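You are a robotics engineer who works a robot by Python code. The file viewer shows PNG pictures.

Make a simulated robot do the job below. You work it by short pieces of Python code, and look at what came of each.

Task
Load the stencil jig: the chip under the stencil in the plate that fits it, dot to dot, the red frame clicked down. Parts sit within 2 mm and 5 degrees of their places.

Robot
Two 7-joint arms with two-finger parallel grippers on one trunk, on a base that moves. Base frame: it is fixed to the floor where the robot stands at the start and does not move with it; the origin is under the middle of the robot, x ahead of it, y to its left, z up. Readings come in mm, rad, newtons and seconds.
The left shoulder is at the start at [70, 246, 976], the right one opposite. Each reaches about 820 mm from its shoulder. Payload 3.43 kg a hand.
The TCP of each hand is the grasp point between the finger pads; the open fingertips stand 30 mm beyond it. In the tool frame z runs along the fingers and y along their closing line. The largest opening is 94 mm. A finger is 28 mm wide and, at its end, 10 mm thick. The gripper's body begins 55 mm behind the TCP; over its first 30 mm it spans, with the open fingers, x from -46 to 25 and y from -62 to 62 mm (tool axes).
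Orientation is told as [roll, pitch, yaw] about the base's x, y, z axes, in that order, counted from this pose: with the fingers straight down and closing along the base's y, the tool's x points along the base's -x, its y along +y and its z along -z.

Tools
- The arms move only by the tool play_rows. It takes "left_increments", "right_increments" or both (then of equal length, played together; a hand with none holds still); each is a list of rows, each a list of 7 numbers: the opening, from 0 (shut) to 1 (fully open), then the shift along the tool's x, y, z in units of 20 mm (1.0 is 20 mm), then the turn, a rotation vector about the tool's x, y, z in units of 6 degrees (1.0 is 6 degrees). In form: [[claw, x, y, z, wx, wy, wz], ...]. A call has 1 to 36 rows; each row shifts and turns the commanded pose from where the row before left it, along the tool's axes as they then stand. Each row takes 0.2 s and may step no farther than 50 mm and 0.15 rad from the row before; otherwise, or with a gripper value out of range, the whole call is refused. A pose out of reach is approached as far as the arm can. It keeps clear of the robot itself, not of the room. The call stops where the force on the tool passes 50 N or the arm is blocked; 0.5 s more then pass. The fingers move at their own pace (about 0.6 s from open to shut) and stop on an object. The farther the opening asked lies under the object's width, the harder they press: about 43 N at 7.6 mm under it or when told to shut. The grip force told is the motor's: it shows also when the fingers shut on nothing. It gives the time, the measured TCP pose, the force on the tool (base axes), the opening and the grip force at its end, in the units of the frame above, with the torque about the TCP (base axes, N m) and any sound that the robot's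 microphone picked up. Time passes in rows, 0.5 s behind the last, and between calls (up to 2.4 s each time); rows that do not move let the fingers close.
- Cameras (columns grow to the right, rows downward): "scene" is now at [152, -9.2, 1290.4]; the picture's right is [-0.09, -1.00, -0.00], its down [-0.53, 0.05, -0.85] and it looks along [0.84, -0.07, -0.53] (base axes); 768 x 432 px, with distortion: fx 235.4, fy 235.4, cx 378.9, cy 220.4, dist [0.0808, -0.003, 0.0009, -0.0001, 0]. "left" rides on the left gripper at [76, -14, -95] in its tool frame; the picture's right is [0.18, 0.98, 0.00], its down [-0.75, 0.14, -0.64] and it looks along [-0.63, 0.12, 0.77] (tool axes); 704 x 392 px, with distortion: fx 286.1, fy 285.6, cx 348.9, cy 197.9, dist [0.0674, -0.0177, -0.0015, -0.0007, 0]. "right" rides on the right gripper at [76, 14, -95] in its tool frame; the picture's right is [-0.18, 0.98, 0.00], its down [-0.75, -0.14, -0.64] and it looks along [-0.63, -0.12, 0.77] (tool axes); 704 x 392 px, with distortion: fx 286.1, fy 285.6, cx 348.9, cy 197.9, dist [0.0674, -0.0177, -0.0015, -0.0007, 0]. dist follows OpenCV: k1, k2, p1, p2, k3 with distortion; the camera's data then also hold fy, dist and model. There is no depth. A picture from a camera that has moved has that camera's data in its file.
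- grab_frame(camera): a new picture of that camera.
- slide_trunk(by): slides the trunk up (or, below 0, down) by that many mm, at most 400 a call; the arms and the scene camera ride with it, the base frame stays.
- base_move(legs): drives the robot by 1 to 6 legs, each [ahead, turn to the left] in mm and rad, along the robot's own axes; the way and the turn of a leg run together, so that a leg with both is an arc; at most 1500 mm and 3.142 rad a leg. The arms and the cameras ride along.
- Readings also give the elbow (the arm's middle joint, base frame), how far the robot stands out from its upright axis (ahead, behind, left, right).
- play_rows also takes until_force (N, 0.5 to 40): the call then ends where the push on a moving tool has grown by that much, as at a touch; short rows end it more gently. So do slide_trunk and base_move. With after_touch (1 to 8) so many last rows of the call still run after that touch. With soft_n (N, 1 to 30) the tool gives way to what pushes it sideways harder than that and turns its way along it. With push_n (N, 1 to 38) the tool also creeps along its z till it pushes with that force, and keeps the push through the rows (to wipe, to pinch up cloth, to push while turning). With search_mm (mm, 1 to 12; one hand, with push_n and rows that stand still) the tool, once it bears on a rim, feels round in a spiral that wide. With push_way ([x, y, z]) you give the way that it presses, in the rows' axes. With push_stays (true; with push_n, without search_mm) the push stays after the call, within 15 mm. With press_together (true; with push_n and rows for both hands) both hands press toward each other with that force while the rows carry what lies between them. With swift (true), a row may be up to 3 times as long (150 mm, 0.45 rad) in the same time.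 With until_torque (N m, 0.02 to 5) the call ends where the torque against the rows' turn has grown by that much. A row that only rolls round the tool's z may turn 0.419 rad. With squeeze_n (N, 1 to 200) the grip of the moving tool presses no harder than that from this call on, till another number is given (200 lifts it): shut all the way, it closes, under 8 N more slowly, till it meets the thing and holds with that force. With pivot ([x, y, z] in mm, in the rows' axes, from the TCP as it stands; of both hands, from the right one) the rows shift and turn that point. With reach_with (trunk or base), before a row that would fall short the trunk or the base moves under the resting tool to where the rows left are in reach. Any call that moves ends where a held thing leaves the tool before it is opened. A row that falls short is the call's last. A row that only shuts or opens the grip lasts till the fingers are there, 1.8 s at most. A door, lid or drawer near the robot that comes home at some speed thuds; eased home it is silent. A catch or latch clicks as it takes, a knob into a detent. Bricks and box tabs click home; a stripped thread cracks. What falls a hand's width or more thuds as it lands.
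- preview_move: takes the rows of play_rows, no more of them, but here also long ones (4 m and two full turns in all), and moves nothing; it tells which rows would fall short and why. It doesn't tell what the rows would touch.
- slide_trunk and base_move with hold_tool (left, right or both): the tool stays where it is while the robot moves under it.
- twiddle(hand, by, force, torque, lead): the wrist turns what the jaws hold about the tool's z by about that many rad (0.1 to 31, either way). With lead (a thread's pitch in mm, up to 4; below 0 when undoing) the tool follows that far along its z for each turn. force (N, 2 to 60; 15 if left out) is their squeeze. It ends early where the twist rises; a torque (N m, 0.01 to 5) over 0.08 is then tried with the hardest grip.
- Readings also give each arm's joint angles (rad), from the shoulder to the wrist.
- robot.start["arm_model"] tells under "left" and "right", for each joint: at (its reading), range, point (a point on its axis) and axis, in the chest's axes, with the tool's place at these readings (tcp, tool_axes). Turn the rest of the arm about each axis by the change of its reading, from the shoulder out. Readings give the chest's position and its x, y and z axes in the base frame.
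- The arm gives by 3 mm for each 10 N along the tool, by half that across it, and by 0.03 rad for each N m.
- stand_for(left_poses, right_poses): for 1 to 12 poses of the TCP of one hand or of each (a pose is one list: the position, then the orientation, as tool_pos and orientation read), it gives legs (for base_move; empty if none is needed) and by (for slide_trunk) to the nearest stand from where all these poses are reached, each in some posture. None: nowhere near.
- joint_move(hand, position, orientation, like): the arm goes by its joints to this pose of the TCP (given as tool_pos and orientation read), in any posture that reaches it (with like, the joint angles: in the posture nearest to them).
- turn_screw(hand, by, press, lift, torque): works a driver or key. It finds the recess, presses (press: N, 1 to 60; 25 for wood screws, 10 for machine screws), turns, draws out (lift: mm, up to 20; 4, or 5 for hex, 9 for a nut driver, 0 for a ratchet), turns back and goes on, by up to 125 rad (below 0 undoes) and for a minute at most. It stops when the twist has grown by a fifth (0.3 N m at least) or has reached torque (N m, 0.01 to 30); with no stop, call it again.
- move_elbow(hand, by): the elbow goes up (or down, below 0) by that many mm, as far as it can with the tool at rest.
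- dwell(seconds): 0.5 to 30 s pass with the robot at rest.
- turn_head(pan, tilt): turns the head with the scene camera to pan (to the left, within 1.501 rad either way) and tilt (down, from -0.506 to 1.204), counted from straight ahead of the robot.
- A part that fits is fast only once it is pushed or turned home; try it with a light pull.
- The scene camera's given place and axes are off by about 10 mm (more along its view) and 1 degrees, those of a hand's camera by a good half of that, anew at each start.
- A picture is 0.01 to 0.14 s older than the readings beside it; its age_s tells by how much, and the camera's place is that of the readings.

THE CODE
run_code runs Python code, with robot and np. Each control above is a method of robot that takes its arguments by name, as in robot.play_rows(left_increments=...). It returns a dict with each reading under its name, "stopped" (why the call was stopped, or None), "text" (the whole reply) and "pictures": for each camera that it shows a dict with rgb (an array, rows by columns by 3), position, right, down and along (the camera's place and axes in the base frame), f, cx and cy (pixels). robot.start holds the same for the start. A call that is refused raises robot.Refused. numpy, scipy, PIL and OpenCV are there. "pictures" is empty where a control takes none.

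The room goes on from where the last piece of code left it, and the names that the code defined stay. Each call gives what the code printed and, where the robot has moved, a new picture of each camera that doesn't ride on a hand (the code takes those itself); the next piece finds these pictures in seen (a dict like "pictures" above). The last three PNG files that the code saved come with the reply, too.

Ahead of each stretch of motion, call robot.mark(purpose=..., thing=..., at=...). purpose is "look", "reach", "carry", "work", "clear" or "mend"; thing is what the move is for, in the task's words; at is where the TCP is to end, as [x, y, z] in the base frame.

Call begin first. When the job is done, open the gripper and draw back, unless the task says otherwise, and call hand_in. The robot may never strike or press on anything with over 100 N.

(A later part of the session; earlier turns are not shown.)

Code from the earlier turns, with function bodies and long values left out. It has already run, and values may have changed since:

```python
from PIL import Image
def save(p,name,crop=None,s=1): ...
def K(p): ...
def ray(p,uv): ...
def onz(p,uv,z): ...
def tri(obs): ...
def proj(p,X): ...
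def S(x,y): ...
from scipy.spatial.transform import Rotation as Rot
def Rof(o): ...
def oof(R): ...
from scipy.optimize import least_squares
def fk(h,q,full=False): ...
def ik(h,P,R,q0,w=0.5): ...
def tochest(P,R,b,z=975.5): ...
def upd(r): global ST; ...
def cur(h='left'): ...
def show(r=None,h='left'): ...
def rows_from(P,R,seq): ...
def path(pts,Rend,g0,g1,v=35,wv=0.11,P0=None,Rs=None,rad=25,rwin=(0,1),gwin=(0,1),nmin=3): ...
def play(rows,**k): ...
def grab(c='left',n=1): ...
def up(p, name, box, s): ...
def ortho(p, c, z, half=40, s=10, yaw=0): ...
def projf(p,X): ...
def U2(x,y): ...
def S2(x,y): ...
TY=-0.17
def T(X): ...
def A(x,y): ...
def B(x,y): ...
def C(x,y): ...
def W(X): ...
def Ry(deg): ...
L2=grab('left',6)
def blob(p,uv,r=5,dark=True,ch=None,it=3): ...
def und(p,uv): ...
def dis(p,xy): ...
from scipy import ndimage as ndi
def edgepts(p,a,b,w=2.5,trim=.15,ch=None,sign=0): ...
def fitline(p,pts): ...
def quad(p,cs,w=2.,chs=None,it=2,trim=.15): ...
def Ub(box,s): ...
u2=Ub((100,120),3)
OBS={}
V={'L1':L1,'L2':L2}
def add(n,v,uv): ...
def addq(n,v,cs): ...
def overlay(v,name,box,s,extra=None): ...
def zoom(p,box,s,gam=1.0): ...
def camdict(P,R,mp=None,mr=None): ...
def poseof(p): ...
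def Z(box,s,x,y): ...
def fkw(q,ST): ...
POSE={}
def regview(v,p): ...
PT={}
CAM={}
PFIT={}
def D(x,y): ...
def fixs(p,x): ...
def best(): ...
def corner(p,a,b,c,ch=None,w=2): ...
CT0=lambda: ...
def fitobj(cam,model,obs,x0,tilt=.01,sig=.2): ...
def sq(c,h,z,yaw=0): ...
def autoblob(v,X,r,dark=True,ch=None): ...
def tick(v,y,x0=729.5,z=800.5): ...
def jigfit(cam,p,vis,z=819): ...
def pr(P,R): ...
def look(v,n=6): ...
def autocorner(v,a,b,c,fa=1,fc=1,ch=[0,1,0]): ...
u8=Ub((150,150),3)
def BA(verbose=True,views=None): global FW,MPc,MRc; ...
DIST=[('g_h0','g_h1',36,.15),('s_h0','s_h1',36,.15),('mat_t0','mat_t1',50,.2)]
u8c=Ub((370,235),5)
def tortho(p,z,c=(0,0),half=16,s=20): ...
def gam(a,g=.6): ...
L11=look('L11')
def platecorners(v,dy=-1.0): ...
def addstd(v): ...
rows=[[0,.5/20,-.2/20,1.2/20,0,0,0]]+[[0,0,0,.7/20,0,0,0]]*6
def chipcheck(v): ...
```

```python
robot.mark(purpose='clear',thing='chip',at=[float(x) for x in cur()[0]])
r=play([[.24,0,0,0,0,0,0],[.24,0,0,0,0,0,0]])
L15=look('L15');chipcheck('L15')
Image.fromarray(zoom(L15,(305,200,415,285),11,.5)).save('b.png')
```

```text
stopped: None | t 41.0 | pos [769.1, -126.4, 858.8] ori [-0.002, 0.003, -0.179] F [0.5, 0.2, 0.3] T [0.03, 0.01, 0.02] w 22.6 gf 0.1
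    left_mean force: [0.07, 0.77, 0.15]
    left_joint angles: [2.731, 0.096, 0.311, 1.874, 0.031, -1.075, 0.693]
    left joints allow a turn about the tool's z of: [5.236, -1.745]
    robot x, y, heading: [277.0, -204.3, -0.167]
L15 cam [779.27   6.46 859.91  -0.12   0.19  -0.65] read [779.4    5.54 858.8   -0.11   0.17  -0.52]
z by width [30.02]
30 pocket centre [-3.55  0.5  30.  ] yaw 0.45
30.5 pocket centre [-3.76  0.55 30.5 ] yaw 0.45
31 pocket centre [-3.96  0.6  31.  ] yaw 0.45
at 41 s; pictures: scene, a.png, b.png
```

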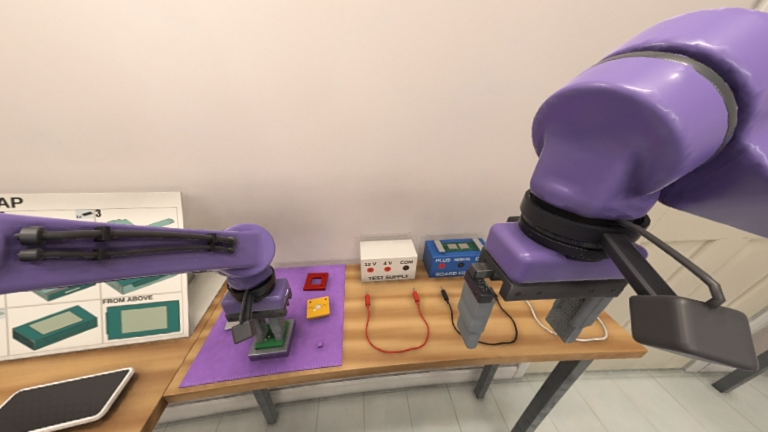

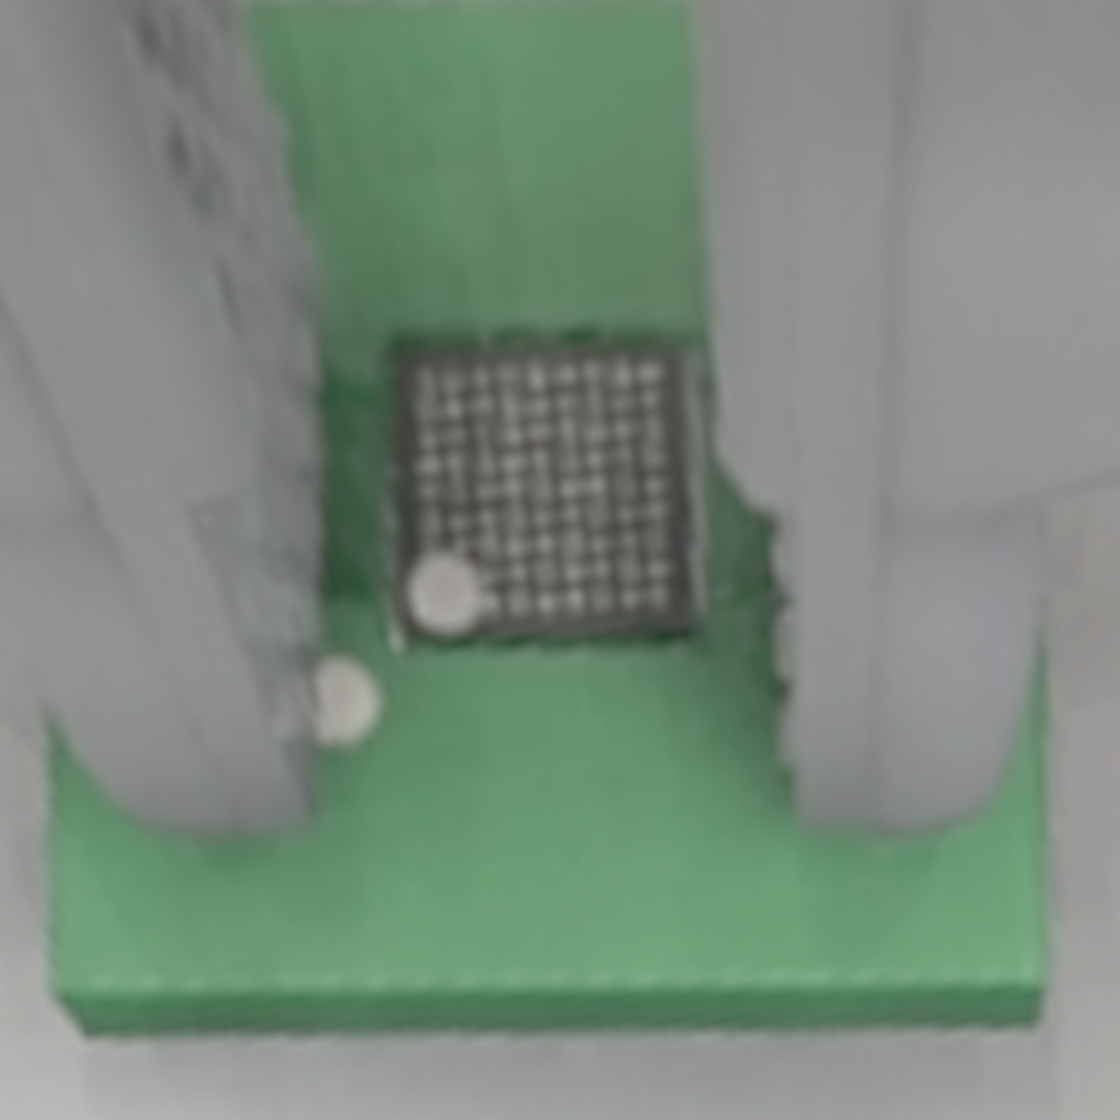

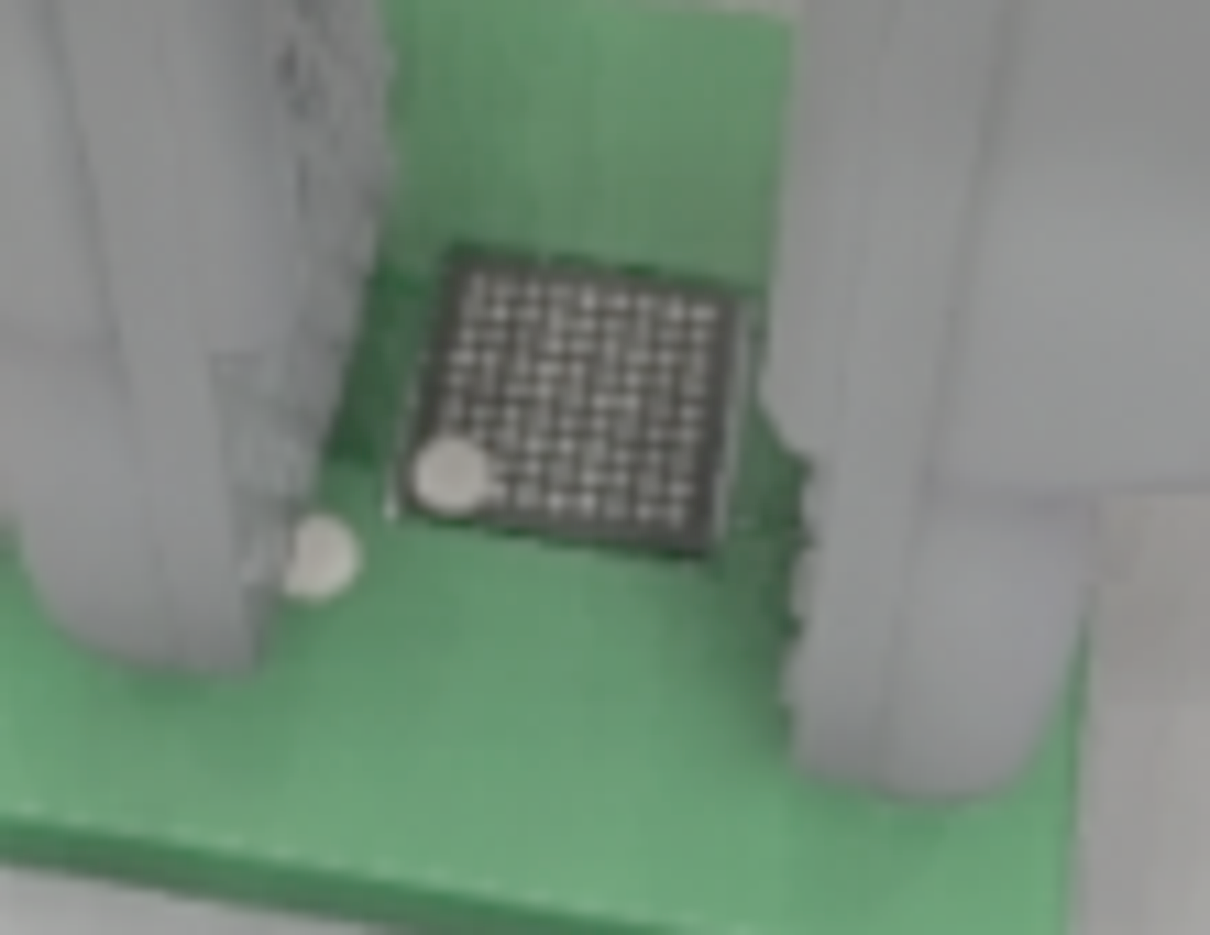

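```python
addstd('L15');nl,nr=platecorners('L15',0);add('p_cNR','L15',nr)
add('s_c3','L15',autocorner('L15',PT['s_c2'],PT['s_c3'],PT['s_c0'],.7,.6))
for v in ('L12','L13','L14'): POSE.pop(v)
LAST='L15';BA(False);print(pr(*PFIT['L15']))
SC=np.mean([PT['s_c%d'%i] for i in range(4)],0);dh=T(PT['s_h0']-PT['s_h1']);sy=np.degrees(np.arctan2(dh[1],dh[0]))-90;print(T(SC),sy)
P0,Rs=best();tg=np.r_[SC[:2],856]
robot.mark(purpose='reach',thing='stencil',at=[float(x) for x in np.r_[SC[:2],839.5].round(1)])
rows=path([np.r_[P0[:2],888],np.r_[tg[:2],882],tg],Ry(sy),.24,.68,P0=P0,Rs=Rs,v=20,rwin=(.2,.85),gwin=(.15,1),rad=18)
print(len(rows),robot.preview_move(left_increments=rows)['text'])
r=play(rows)
L16=look('L16')
overlay('L16','b.png',(150,150,704,392),3,[projf(CAM['L16'],x) for x in PT.values()])
```

```text
rms 0.49 mount [-1.27  1.09 -5.51] [-0.09  0.16 -0.11] sd [0.41 0.33 0.82 0.37 0.4  0.39] finger [13.52  0.9  29.66]
{'c': (804.2, 0.9), 'g': (816.1, 0.9), 'gp': (814.8, 1.0), 'j': (824.6, 2.6), 'm': (803.3, 0.4), 'p': (828.8, 1.0), 'r': (811.4, 3.1), 's': (812.5, 0.8), 'y_dot': (816.2, 1.0)}
[779.98   6.35 859.39  -0.12   0.19  -0.58]
[847.19476191  94.42898416 812.53397689] 9.838203817604011
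11 every row is in reach
stopped: None | t 43.7 | pos [851.4, -50.4, 856.3] ori [-0.002, 0.002, 0.002] F [-0.1, -0.1, 0.2] T [0.03, 0.04, 0.03] w 63.6 gf 0.1
    left_joint angles: [2.585, 0.173, 0.147, 1.623, 0.054, -1.171, 0.674]
    left joints allow a turn about the tool's z of: [4.538, -2.443]
    robot x, y, heading: [277.0, -204.3, -0.167]
L16 cam [845.6   94.55 856.17  -0.05   0.16   9.83] read [847.65  94.37 856.3   -0.11   0.11   9.85]
at 44 s; pictures: scene, b.png
```

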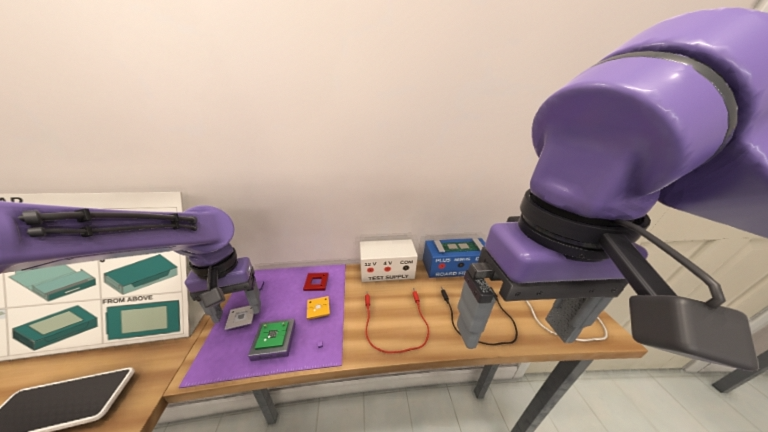

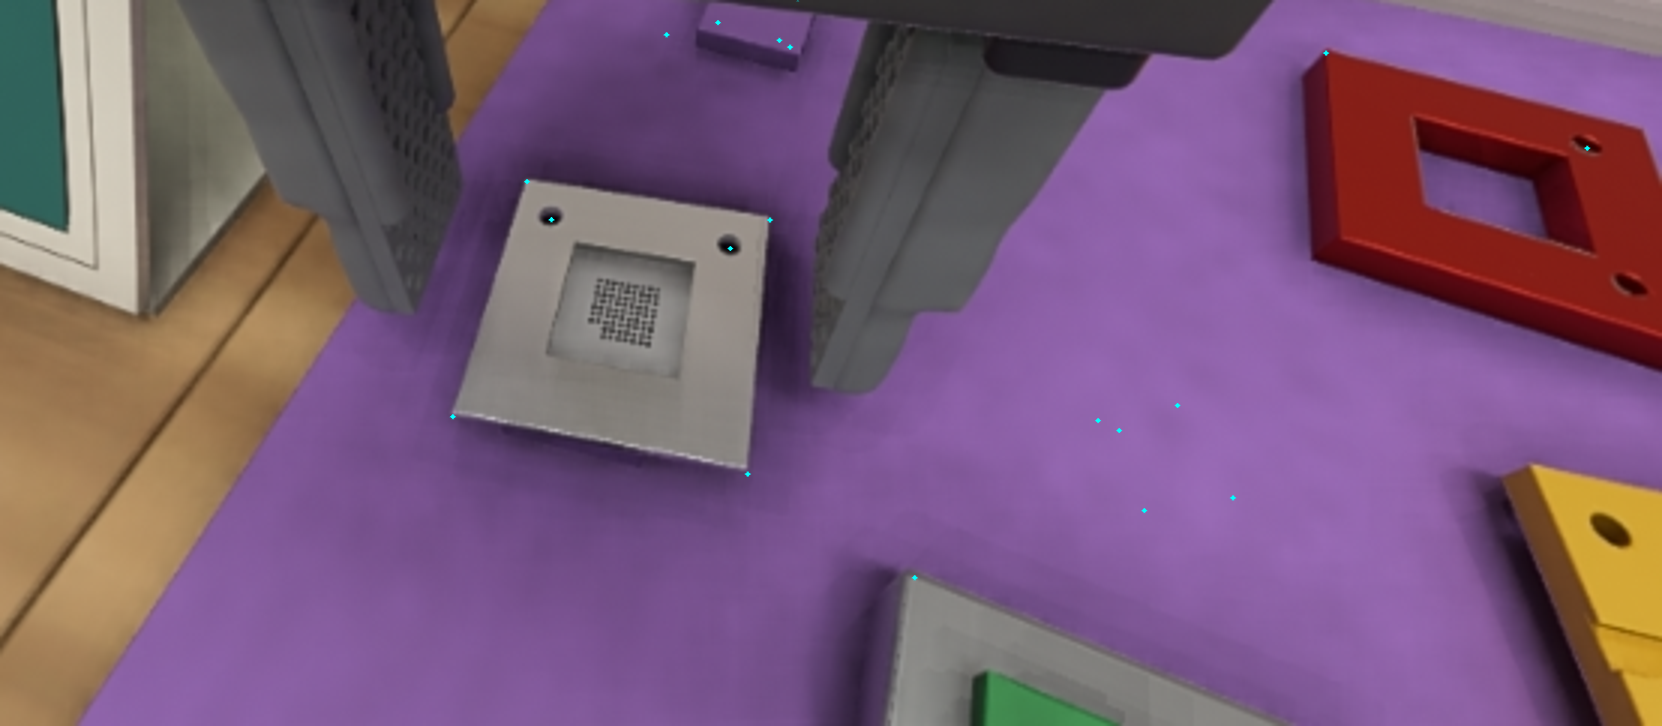

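```python
for n in('s_h0','s_h1'): add(n,'L16',autoblob('L16',PT[n],7))
addq('s_c','L16',quad(L16,projf(CAM['L16'],[PT['s_c%d'%i] for i in range(4)]),2.5,chs=[[0,1,0]]*4))
add('r_h0','L16',blob(L16,u8(1586,144),8,True,[1,0,0]));add('r_h1','L16',blob(L16,u8(1630,284),9,True,[1,0,0]))
add('r_h1','L2',blob(L2,u2(1374,793),7,True,[1,0,0]));add('r_h0','L2',blob(L2,u2(1464,698),7,True,[1,0,0]))
add('r_c0','L16',u8(1327,51))
DIST.append(('r_h0','r_h1',36,.15))
LAST='L16';BA(False);print(pr(*PFIT['L16']))
for n in('s_h0','s_h1','s_c0','s_c1','s_c2','s_c3','r_h0','r_h1','r_c0'): print(n,T(PT[n]).round(2),(PFIT['L16'][1].T@(PT[n]-PFIT['L16'][0])).round(2),[round(float(np.linalg.norm(projf(CAM[v],PT[n])[0]-OBS[n][v])),1) for v in OBS[n] if v in PFIT])
SC=np.mean([PT['s_c%d'%i] for i in range(4)],0)
Image.fromarray(np.hstack([ortho(CAM[v],SC,SC[2],30,12,TY+np.radians(9.8)) for v in('L4','L16')])).save('a.png')
Image.fromarray(gam(np.hstack([ortho(CAM[v],W([938,-58,0]),PT['r_h0'][2],36,10,TY) for v in('L2','L16')]),.7)).save('b.png')
Image.fromarray(zoom(L11,(200,160,300,205),12)).save('c.png')
```

```text
rms 0.48 mount [-1.18  1.09 -5.55] [-0.09  0.15 -0.09] sd [0.38 0.31 0.8  0.34 0.36 0.38] finger [13.53  0.93 29.7 ]
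{'c': (804.2, 0.9), 'g': (816.2, 0.9), 'gp': (814.9, 0.9), 'j': (824.7, 2.6), 'm': (803.3, 0.4), 'p': (828.8, 1.0), 'r': (811.9, 1.1), 's': (812.6, 0.8), 'y_dot': (816.2, 1.0)}
[845.97  94.25 856.05  -0.08   0.14   9.82]
s_h0 [860.76 114.96 812.58] [-18.22  17.95  43.41] [0.1, 0.1, 0.2, 0.1]
s_h1 [866.93  79.57 812.58] [-18.26 -17.98  43.46] [0.2, 0.1, 0.4, 0.2, 0.1, 0.1, 0.1, 0.2]
s_c0 [867.82 123.54 812.58] [-26.64  25.19  43.38] [0.0, 0.1, 0.1]
s_c1 [876.2   73.95 812.58] [-26.44 -25.1   43.45] [0.3, 0.1, 0.2, 0.4, 0.0, 0.1, 0.1, 0.3]
s_c2 [826.77  65.57 812.58] [ 23.69 -24.92  43.57] [0.3, 0.0, 0.1, 0.3, 0.1]
s_c3 [818.28 114.84 812.58] [23.66 25.07 43.5 ] [0.3, 0.0, 0.1, 0.1, 0.1, 0.2, 0.2, 0.2, 0.0, 0.1]
r_h0 [953.5  -76.54 811.93] [ -76.94 -186.57   44.19] [0.2, 0.0, 0.0]
r_h1 [917.61 -73.88 811.93] [ -42.03 -177.83   44.26] [0.0, 0.0]
r_c0 [966.35 -32.61 811.93] [ -97.1  -145.47   44.08] [0.1, 0.3, 0.2]
at 44 s; pictures: a.png, b.png, c.png
```

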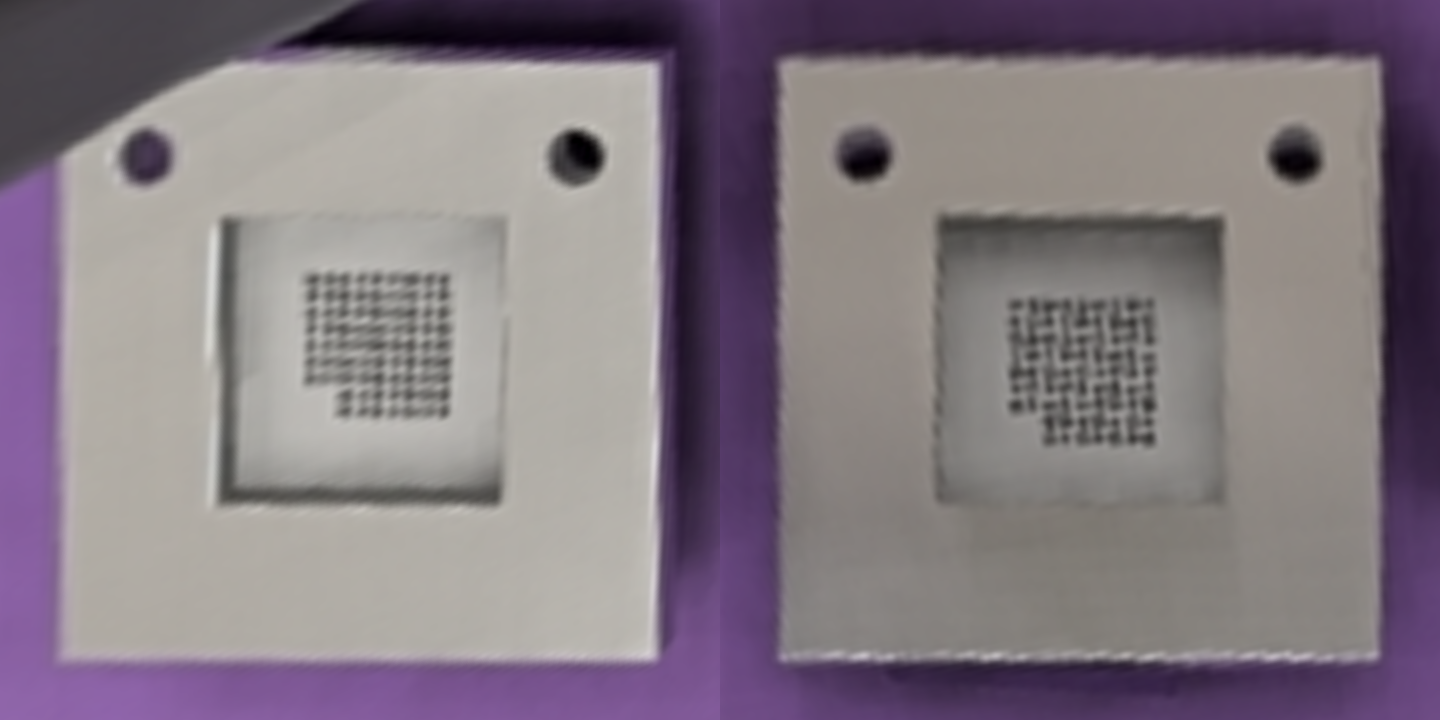

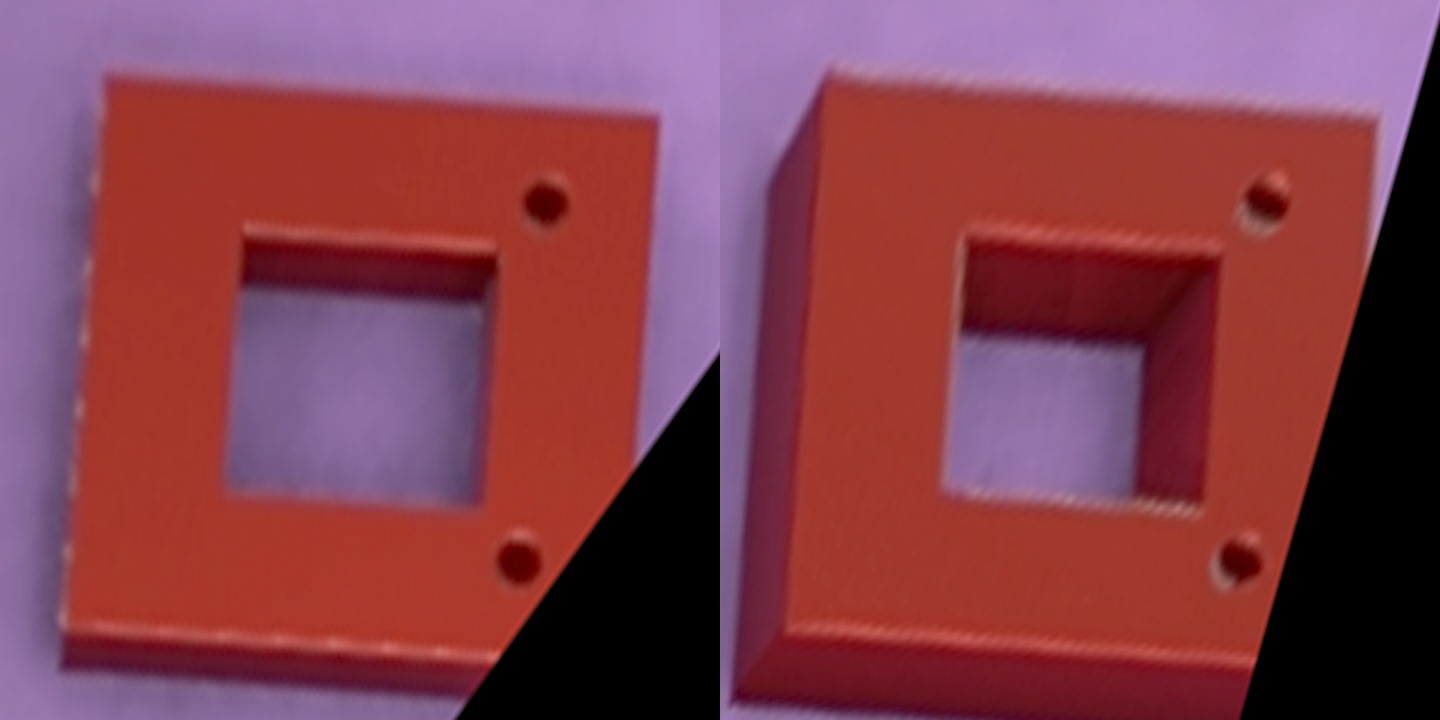

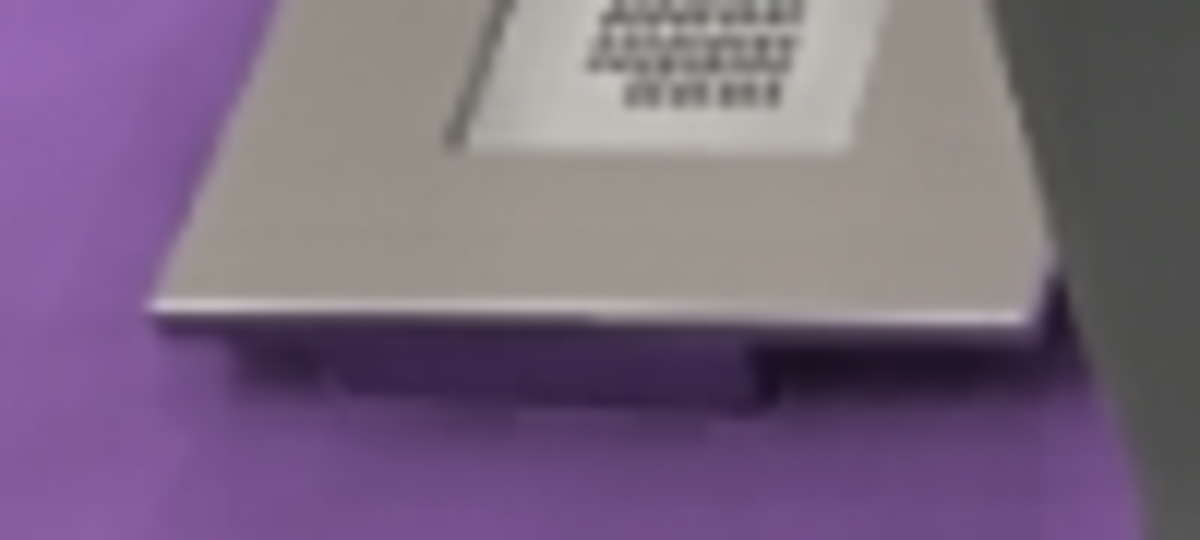

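```python
rows=[[.62,-.6/20,0,4/20,0,0,0],[.62,-.6/20,0,6/20,0,0,0],[.62,0,0,4.3/20,0,0,0],[.62,0,0,2/20,0,0,0],[.62,0,0,0,0,0,0],[0,0,0,0,0,0,0],[0,0,0,0,0,0,0]]
r=play(rows,squeeze_n=16)
L17=look('L17')
SM={'hL':(-16.75,18,0),'hR':(-16.75,-18,0),'c0':(-25.1,25.1,0),'c1':(-25.1,-25.1,0),'c2':(25.1,-25.1,0),'c3':(25.1,25.1,0)}
def stfit(p,x0):
    c=CT0();pp=lambda q:projf(c,np.array(q)+x0[:3])[0]
    o={n:blob(p,pp(SM[n]),8) for n in('hL','hR')}
    ch=[0,1,0]
    o['c0']=corner(p,pp((-15,25,0)),pp(SM['c0']),pp(SM['c1']),ch,2.5)
    o['c2']=corner(p,pp((14,-25,0)),pp(SM['c2']),pp(SM['c3']),ch,2.5)
    o['c3']=corner(p,pp(SM['c2']),pp(SM['c3']),pp((14,25,0)),ch,2.5)
    return fitobj(c,SM,o,x0),o
xs,so_=stfit(L17,np.array([0,0,27,0,0,0.]))
overlay(L17,'a.png',(250,170,480,330),6,list(so_.values()))
```

```text
stopped: None | t 46.8 | pos [852.8, -49.3, 838.7] ori [-0.001, 0.001, 0.007] F [0.4, -0.3, 0.2] T [0.0, 0.0, -0.01] w 49.1 gf 12.4
    left_mean force: [0.09, 0.1, 0.15]
    left_joint angles: [2.553, 0.171, 0.14, 1.627, 0.038, -1.126, 0.66]
    left joints allow a turn about the tool's z of: [4.538, -2.443]
    robot x, y, heading: [277.0, -204.3, -0.167]
L17 cam [848.7   94.85 839.11  -0.04   0.06  10.09] read [848.85  95.69 838.7   -0.06   0.06  10.14]
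pos [ 0.64  0.16 27.63] rot deg [-1.09 -0.46  0.09] sd [0.12 0.05 0.23] [0.31 0.25 0.11] res px [-0.15 -0.16  0.13  0.37 -0.01 -0.19 -0.05 -0.18  0.08  0.16]
at 47 s; pictures: scene, a.png
```

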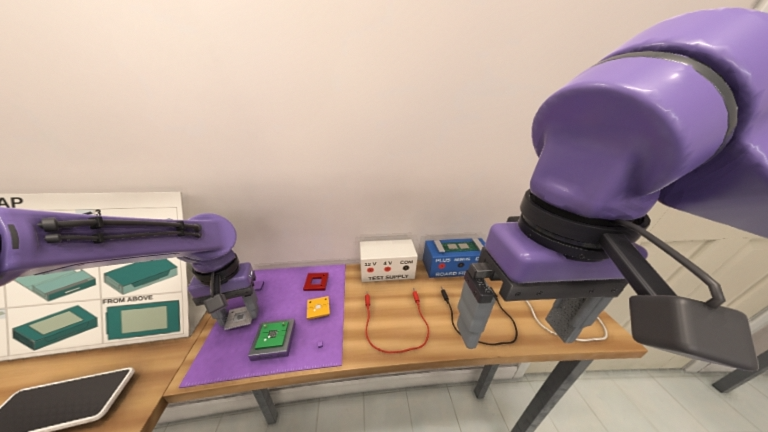

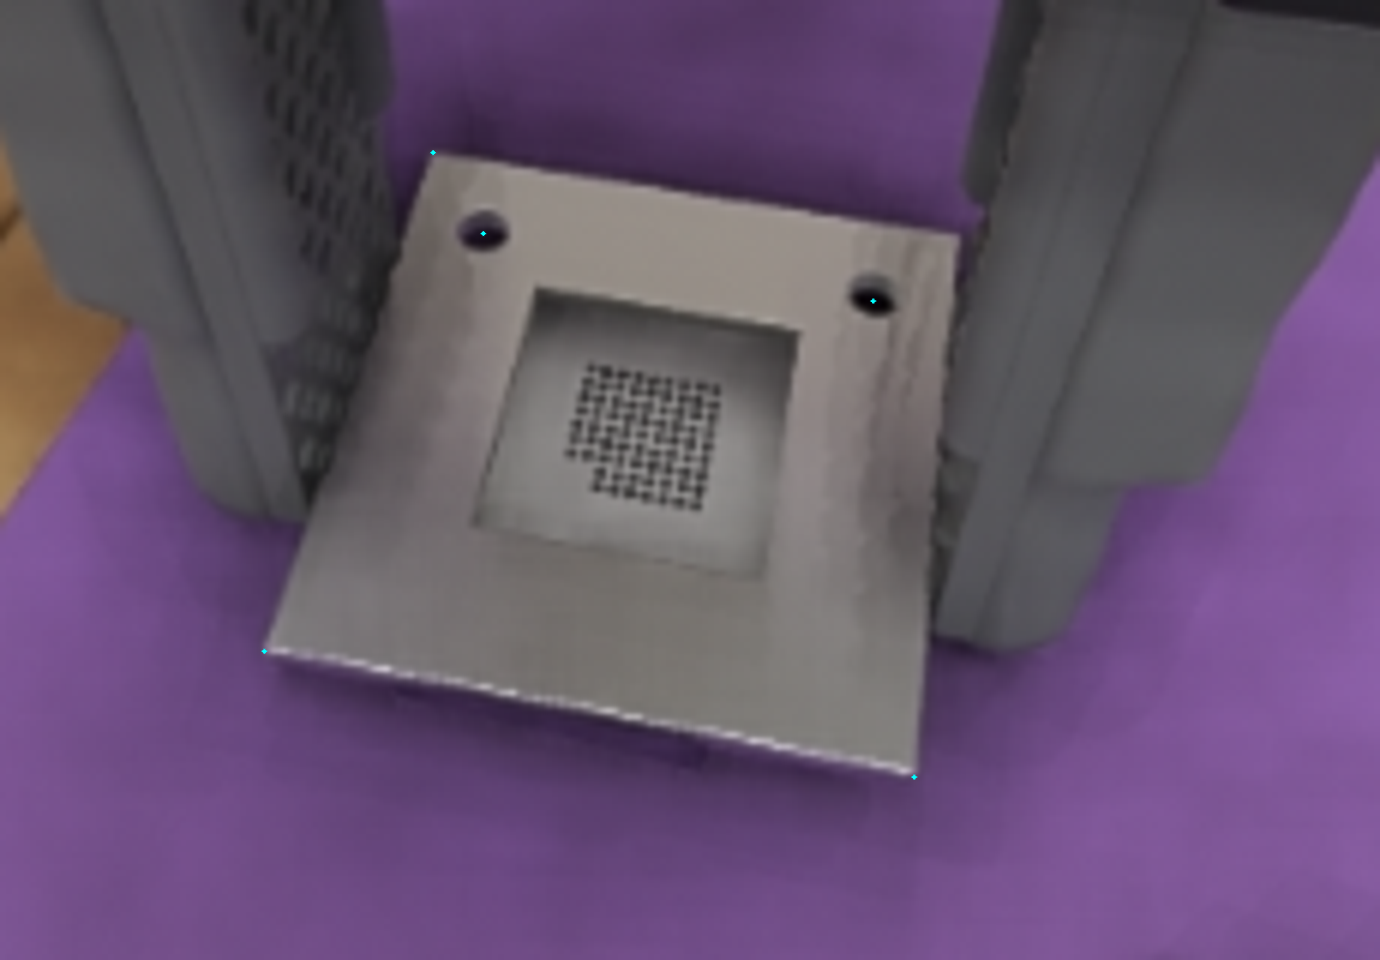

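```python
for n,obs in (('R',[('L8',u8c(627,206)),('L10',u8(1042,329)),('L7',Z((310,185),12,1047,280))]),('L',[('L8',u8c(397,594)),('L10',u8(897,573)),('L7',Z((310,185),12,224,158))])):
    x,e=tri([(CAM[v],uv) for v,uv in obs]);print(n,T(x).round(2),np.round(e,2))
def jigfit(cam,p,vis,z=821.8):
    o=ortho(dict(cam,rgb=p['rgb']),W([774.3,7.3,0]),z,50,10,TY).astype(float)+1
    g=ndi.gaussian_filter(o[...,1],2);pur=ndi.gaussian_filter(o[...,1]/(o[...,0]+o[...,2]),2)
    xs=[];cols=np.arange(200,800,10)
    gg=-np.gradient(g,axis=0)
    for j in cols: xs.append(715+gg[715:785,j-5:j+5].mean(1).argmax())
    k=np.polyfit(cols-500,xs,1);xn=774.3+50-(k[1]+.5)/10;yaw=-np.degrees(k[0])
    gp=np.gradient(pur,axis=1)[vis[0]:vis[1]].mean(0)
    yl=7.3+50-(120+gp[120:190].argmax()+.5)/10;yr=7.3+50-(810+(-gp[810:880]).argmax()+.5)/10
    return dict(xn=round(float(xn),2),yc=round(float(yl+yr)/2,2),w=round(float(yl-yr),2),yaw=round(float(yaw),2))
for v in('L1','L6','L7','L11','L15'): print(v,jigfit(CAM[v],V[v],(660,720)),pr(*PFIT[v]))
```

```text
R [800.5  -10.77 836.39] [0.23 0.08 0.21]
L [800.77  25.18 836.6 ] [0.13 0.11 0.08]
L1 {'xn': 749.34, 'yc': 7.65, 'w': 70.2, 'yaw': -0.19} [764.03  27.85 989.94   0.04   0.01   0.01]
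L6 {'xn': 749.55, 'yc': 7.6, 'w': 69.9, 'yaw': -0.07} [785.77   6.98 866.47  -0.05  -0.19  -0.54]
L7 {'xn': 749.46, 'yc': 7.5, 'w': 70.1, 'yaw': -0.02} [785.15   6.88 853.25   0.    -0.2   -0.47]
L11 {'xn': 749.38, 'yc': 7.45, 'w': 69.8, 'yaw': -0.08} [781.25   7.21 862.02  -0.16   0.17  -0.52]
L15 {'xn': 749.54, 'yc': 7.55, 'w': 70.0, 'yaw': -0.17} [780.01   6.38 859.39  -0.12   0.19  -0.58]
at 47 s; pictures: none, as the robot has not moved
```

```python
tgt=W([784.6,7.15,870.5])
robot.mark(purpose='carry',thing='stencil',at=[float(x) for x in W([784.75,7.15,859]).round(1)])
P0,Rs=POSE['L17']
rows=path([np.r_[P0[:2],880],np.r_[tgt[:2],884],tgt],Ry(-0.3),0,0,P0=P0,Rs=Rs,v=17,rwin=(.2,.82),rad=22)
print(len(rows),robot.preview_move(left_increments=rows)['text'])
r=play(rows)
L18=look('L18')
xs,so_=stfit(L18,xs)
overlay('L18','b.png',(220,160,500,380),5,[projf(CAM['L18'],x) for x in PT.values()]+[projf(CAM['L18'],sq((783.9,6.9),25,828.8,-.34))])
```

```text
13 every row is in reach
stopped: None | t 50.0 | pos [772.5, -124.9, 869.1] ori [-0.002, -0.001, -0.174] F [-0.8, 0.6, -0.5] T [-0.01, 0.01, -0.01] w 49.1 gf 12.4
    left_joint angles: [2.749, 0.098, 0.309, 1.861, 0.051, -1.105, 0.696]
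    left joints allow a turn about the tool's z of: [5.236, -1.745]
    robot x, y, heading: [277.0, -204.3, -0.167]
L18 cam [782.14   7.65 869.79  -0.13  -0.01  -0.16] read [782.5    7.59 869.1   -0.11  -0.06  -0.23]
pos [ 0.58  0.16 27.54] rot deg [-0.57 -0.96  0.17] sd [0.12 0.05 0.23] [0.31 0.25 0.11] res px [-0.13 -0.18  0.17  0.05 -0.15  0.05 -0.13  0.08  0.22 -0.  ]
at 50 s; pictures: scene, b.png
```

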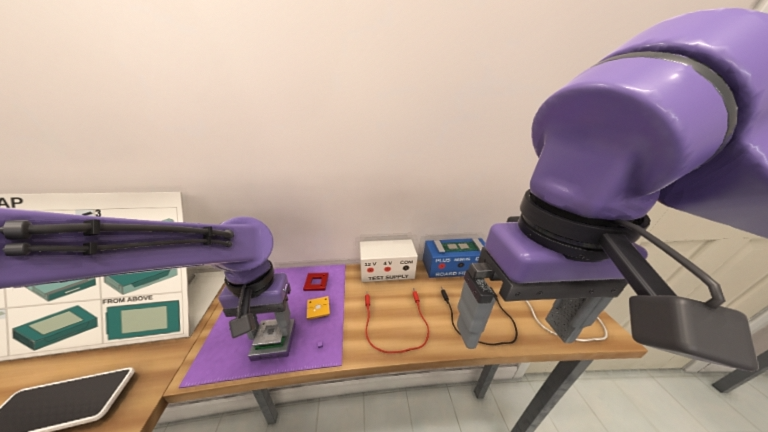

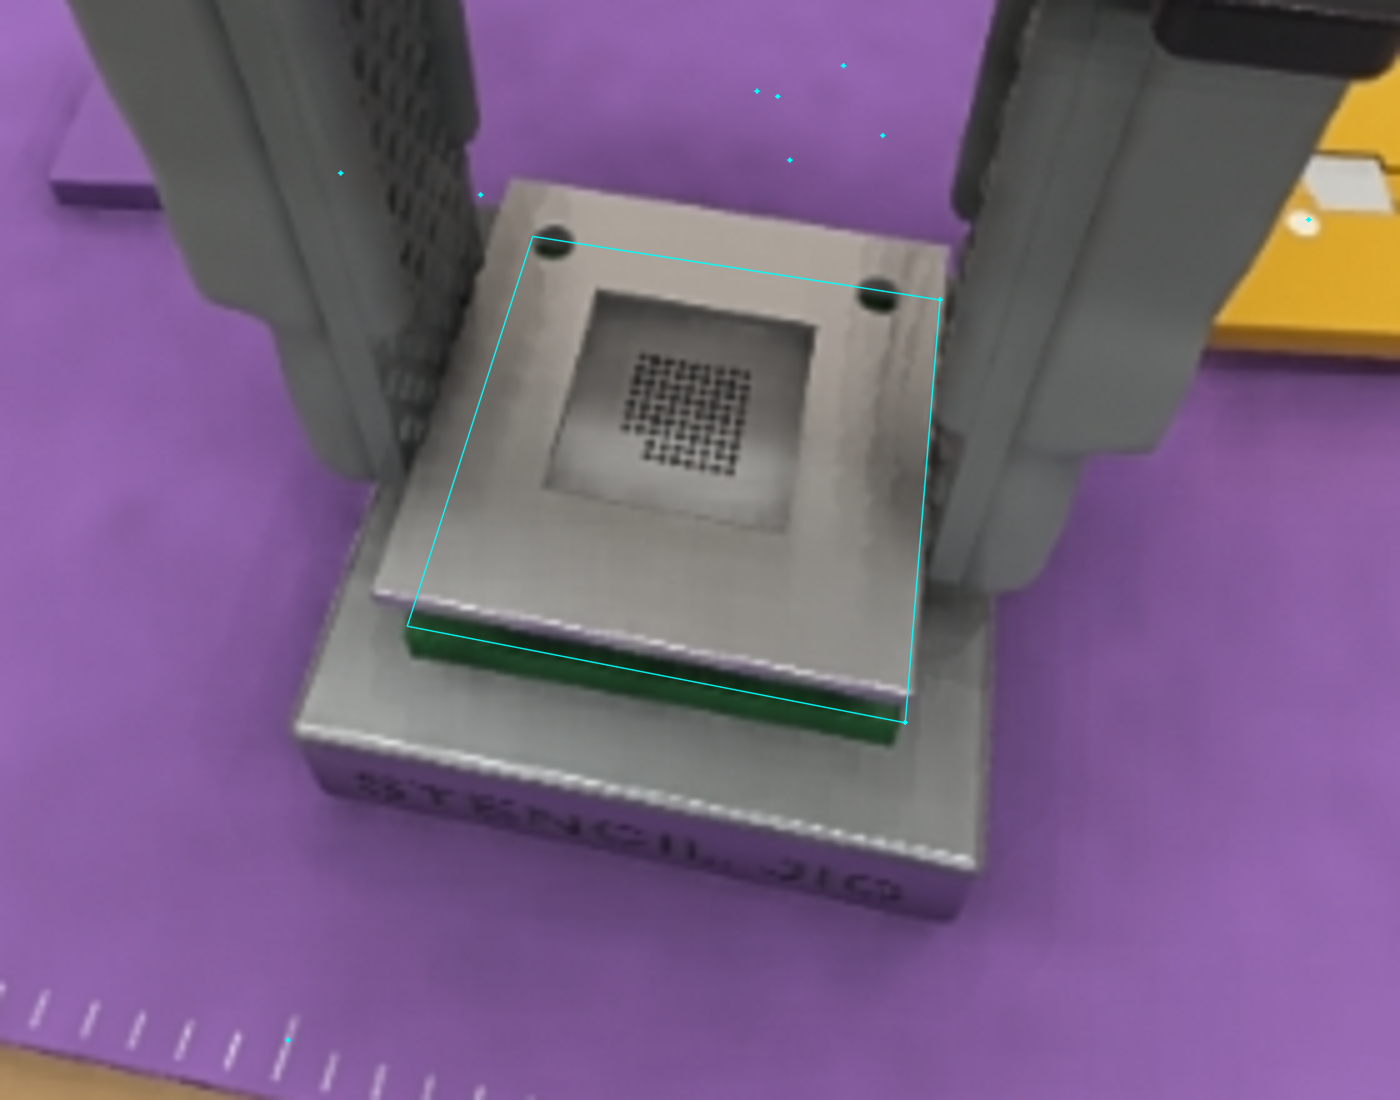

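```python
POSE.pop('L17',None)
addstd('L18');LAST='L18';BA(False);print(pr(*PFIT['L18']),jigfit(CAM['L18'],L18,(690,730)))
P,R=PFIT['L18']
for n in('hL','hR'): print(n,T(P+R@(xs[:3]+Rot.from_rotvec(xs[3:]).apply(SM[n]))).round(2))
```

```text
rms 0.48 mount [-1.17  1.11 -5.56] [-0.09  0.15 -0.08] sd [0.38 0.31 0.79 0.34 0.36 0.38] finger [13.53  0.93 29.69]
{'c': (804.2, 0.9), 'g': (816.1, 0.9), 'gp': (814.8, 0.9), 'j': (824.6, 2.6), 'm': (803.3, 0.4), 'p': (828.8, 1.0), 'r': (811.9, 1.1), 's': (812.5, 0.8), 'y_dot': (816.2, 1.0)}
[782.44   7.28 870.19  -0.12  -0.04  -0.22] {'xn': 749.46, 'yc': 7.55, 'w': 69.8, 'yaw': -0.07}
hL [798.74  25.27 843.09]
hR [798.51 -10.73 842.81]
at 50 s; pictures: none, as the robot has not moved
```

```python
r=play([[0,-1.0/20,0,1.2/20,0,0,0],[0,-.7/20,0,1.3/20,0,0,0]])
L19=look('L19');addstd('L19');LAST='L19';BA(False);print(pr(*PFIT['L19']),jigfit(CAM['L19'],L19,(690,730)))
P,R=PFIT['L19']
for n in('hL','hR'): print(n,T(P+R@(xs[:3]+Rot.from_rotvec(xs[3:]).apply(SM[n]))).round(2))
```

```text
stopped: None | t 50.7 | pos [774.3, -126.4, 866.9] ori [-0.002, -0.001, -0.174] F [0.2, -0.5, -0.8] T [0.0, 0.03, 0.01] w 49.1 gf 12.8
    left_joint angles: [2.738, 0.094, 0.309, 1.852, 0.049, -1.103, 0.695]
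    left joints allow a turn about the tool's z of: [5.236, -1.745]
    robot x, y, heading: [277.0, -204.3, -0.167]
L19 cam [784.34   7.72 866.67  -0.23  -0.02  -0.25] read [784.52   6.42 866.9   -0.11  -0.06  -0.23]
rms 0.48 mount [-1.16  1.11 -5.58] [-0.09  0.15 -0.07] sd [0.38 0.31 0.79 0.34 0.36 0.38] finger [13.53  0.93 29.68]
{'c': (804.1, 0.9), 'g': (816.1, 0.9), 'gp': (814.7, 0.9), 'j': (824.6, 2.6), 'm': (803.2, 0.4), 'p': (828.7, 1.0), 'r': (811.9, 1.1), 's': (812.5, 0.8), 'y_dot': (816.2, 1.0)}
[784.86   7.15 867.55  -0.17  -0.04  -0.25] {'xn': 749.35, 'yc': 7.6, 'w': 69.7, 'yaw': -0.06}
hL [801.18  25.1  840.43]
hR [800.92 -10.9  840.18]
at 51 s; pictures: scene
```

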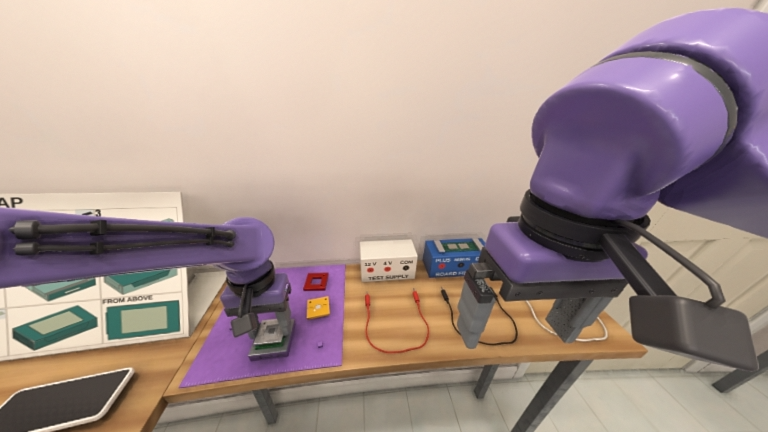

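```python
rows=[[0,.25/20,.1/20,1.5/20,0,0,0],[0,.2/20,.1/20,1.5/20,0,0,0]]+[[0,0,0,1.5/20,0,0,0]]*3+[[0,0,0,1./20,0,0,0]]*4
r=play(rows,until_force=3.5)
L20=look('L20')
overlay('L20','b.png',(220,160,500,380),5)
```

```text
stopped: stopped in row 9 (left hand): the force on the tool changed by as much as was asked; the commanded pose now lies on the row's line, as far along as the tool got | t 53.3 | pos [774.4, -124.2, 858.8] ori [-0.004, -0.002, -0.174] F [0.0, 0.7, 0.1] T [-0.03, 0.0, 0.01] w 49.1 gf 13.2
    left_joint angles: [2.726, 0.091, 0.304, 1.862, 0.037, -1.072, 0.684]
    left joints allow a turn about the tool's z of: [5.236, -1.745]
    robot x, y, heading: [277.0, -204.3, -0.167]
    stopped in row 9 (left hand): the force on the tool changed by as much as was asked; the commanded pose now lies on the row's line, as far along as the tool got
L20 cam [784.51   6.36 859.26  -0.18  -0.15  -0.27] read [784.25   8.61 858.8   -0.23  -0.11  -0.23]
at 53 s; pictures: scene, b.png
```

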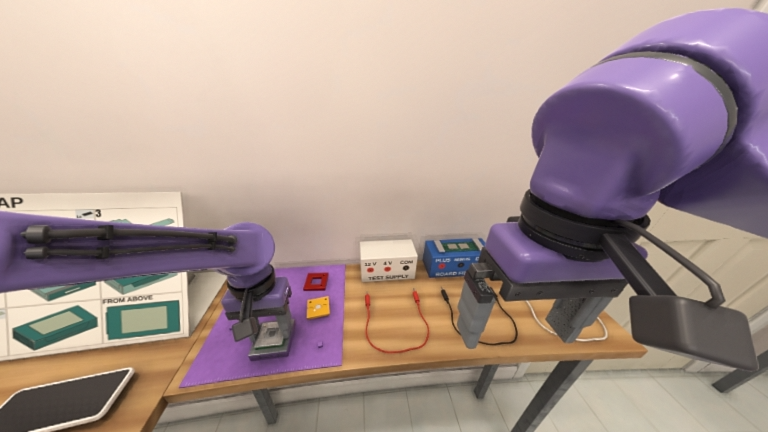

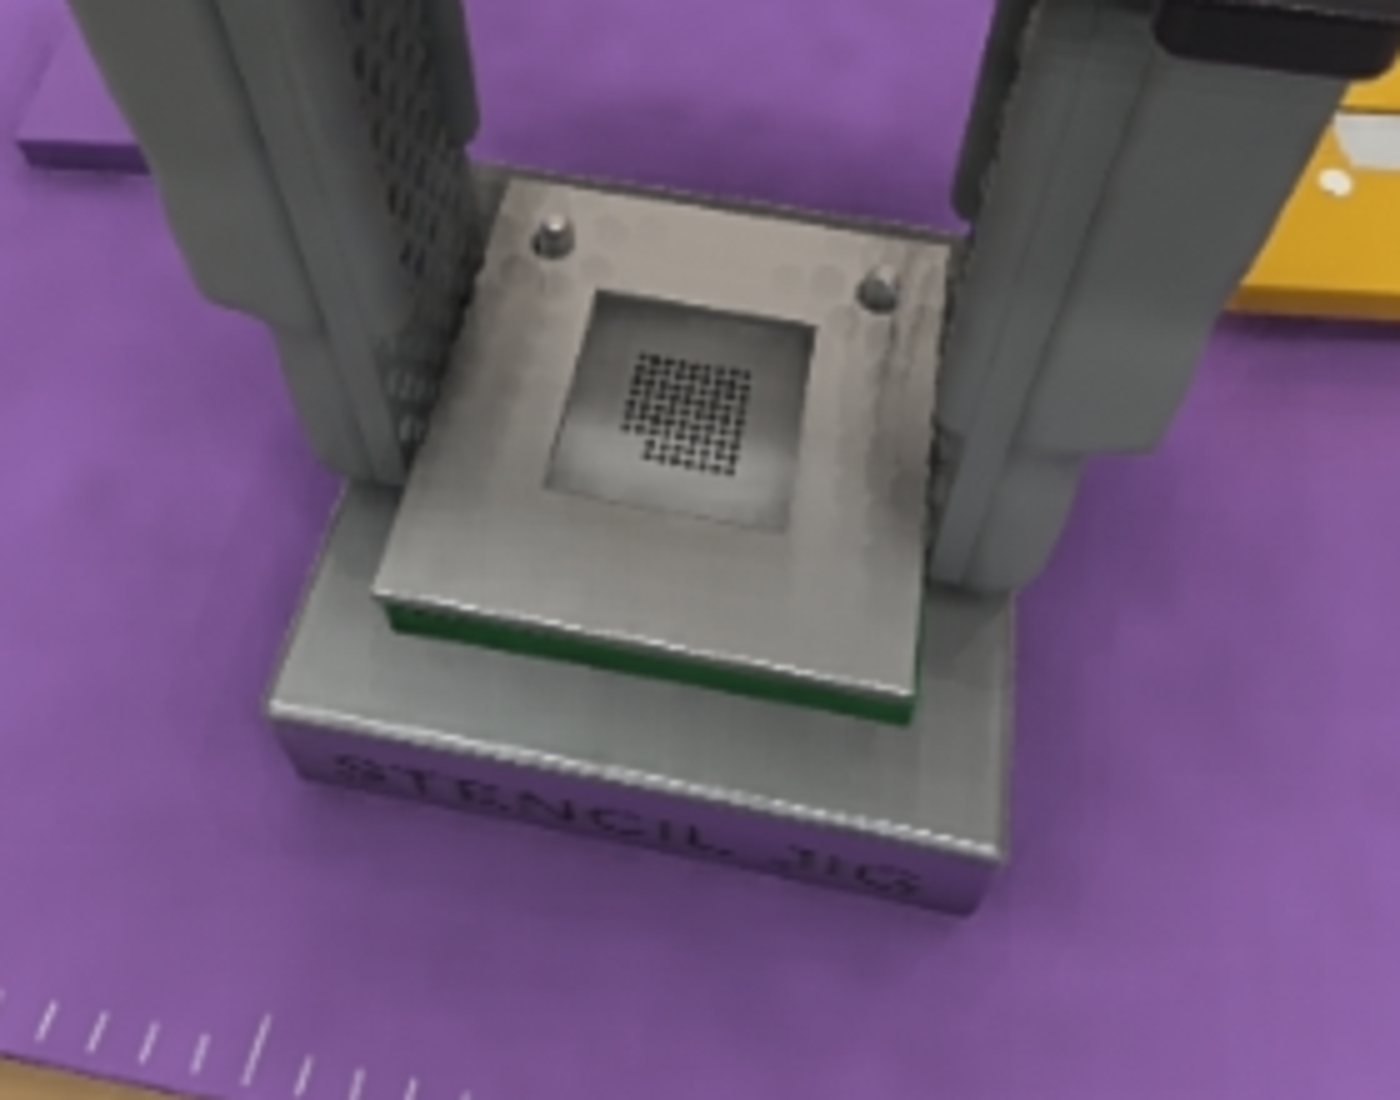

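```python
addstd('L20');LAST='L20';BA(False);print(pr(*PFIT['L20']))
P0,Rs=best()
robot.mark(purpose='clear',thing='stencil',at=[float(x) for x in np.r_[P0[:2],885].round(1)])
r=play([[.62,0,0,0,0,0,0],[.62,0,0,0,0,0,0]])
dh=T(PT['r_h0']-PT['r_h1']);ry=np.degrees(np.arctan2(dh[1],dh[0]))-90;print(ry)
tg=W([936.9,-58.3,857])
robot.mark(purpose='reach',thing='red frame',at=[float(x) for x in np.r_[tg[:2],835.5].round(1)])
rows=path([np.r_[P0[:2],892],np.r_[tg[:2],888],tg],Ry(ry),.62,.71,P0=P0,Rs=Rs,v=22,wv=.13,rwin=(.1,.82),gwin=(.2,1),rad=22)
print(len(rows),robot.preview_move(left_increments=rows)['text'])
r=play(rows)
L21=look('L21')
overlay('L21','b.png',(150,150,704,392),3,[projf(CAM['L21'],x) for x in PT.values()])
```

```text
rms 0.48 mount [-1.16  1.1  -5.62] [-0.09  0.15 -0.08] sd [0.38 0.31 0.78 0.34 0.36 0.37] finger [13.53  0.93 29.63]
{'c': (804.2, 0.9), 'g': (816.1, 0.9), 'gp': (814.8, 0.9), 'j': (824.6, 2.6), 'm': (803.2, 0.4), 'p': (828.8, 0.9), 'r': (811.9, 1.1), 's': (812.5, 0.8), 'y_dot': (816.2, 1.0)}
[784.2    7.55 859.01  -0.18  -0.12  -0.27]
stopped: None | t 54.0 | pos [774.4, -124.5, 858.7] ori [0.004, -0.002, -0.176] F [-0.4, -0.2, -0.3] T [-0.01, 0.01, -0.01] w 58.1 gf 0.1
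    left_mean force: [0.07, 0.47, -0.12]
    left_joint angles: [2.726, 0.084, 0.304, 1.861, 0.037, -1.073, 0.689]
    left joints allow a turn about the tool's z of: [5.236, -1.745]
    robot x, y, heading: [277.0, -204.3, -0.167]
-94.24587213714955
24 every row is in reach
stopped: None | t 59.2 | pos [914.7, -216.7, 855.9] ori [-0.006, 0.004, -1.815] F [0.0, -0.3, -0.1] T [0.0, -0.03, 0.0] w 67.3 gf 0.0
    left_joint angles: [2.072, 0.059, 0.728, 0.922, -0.183, -1.621, -0.63]
    left joints allow a turn about the tool's z of: [2.618, -4.014]
    robot x, y, heading: [277.0, -204.3, -0.167]
L21 cam [937.5  -58.81 856.05  -0.39   0.19 -94.2 ] read [938.18 -58.83 855.9   -0.34   0.23 -94.25]
at 59 s; pictures: scene, b.png
```

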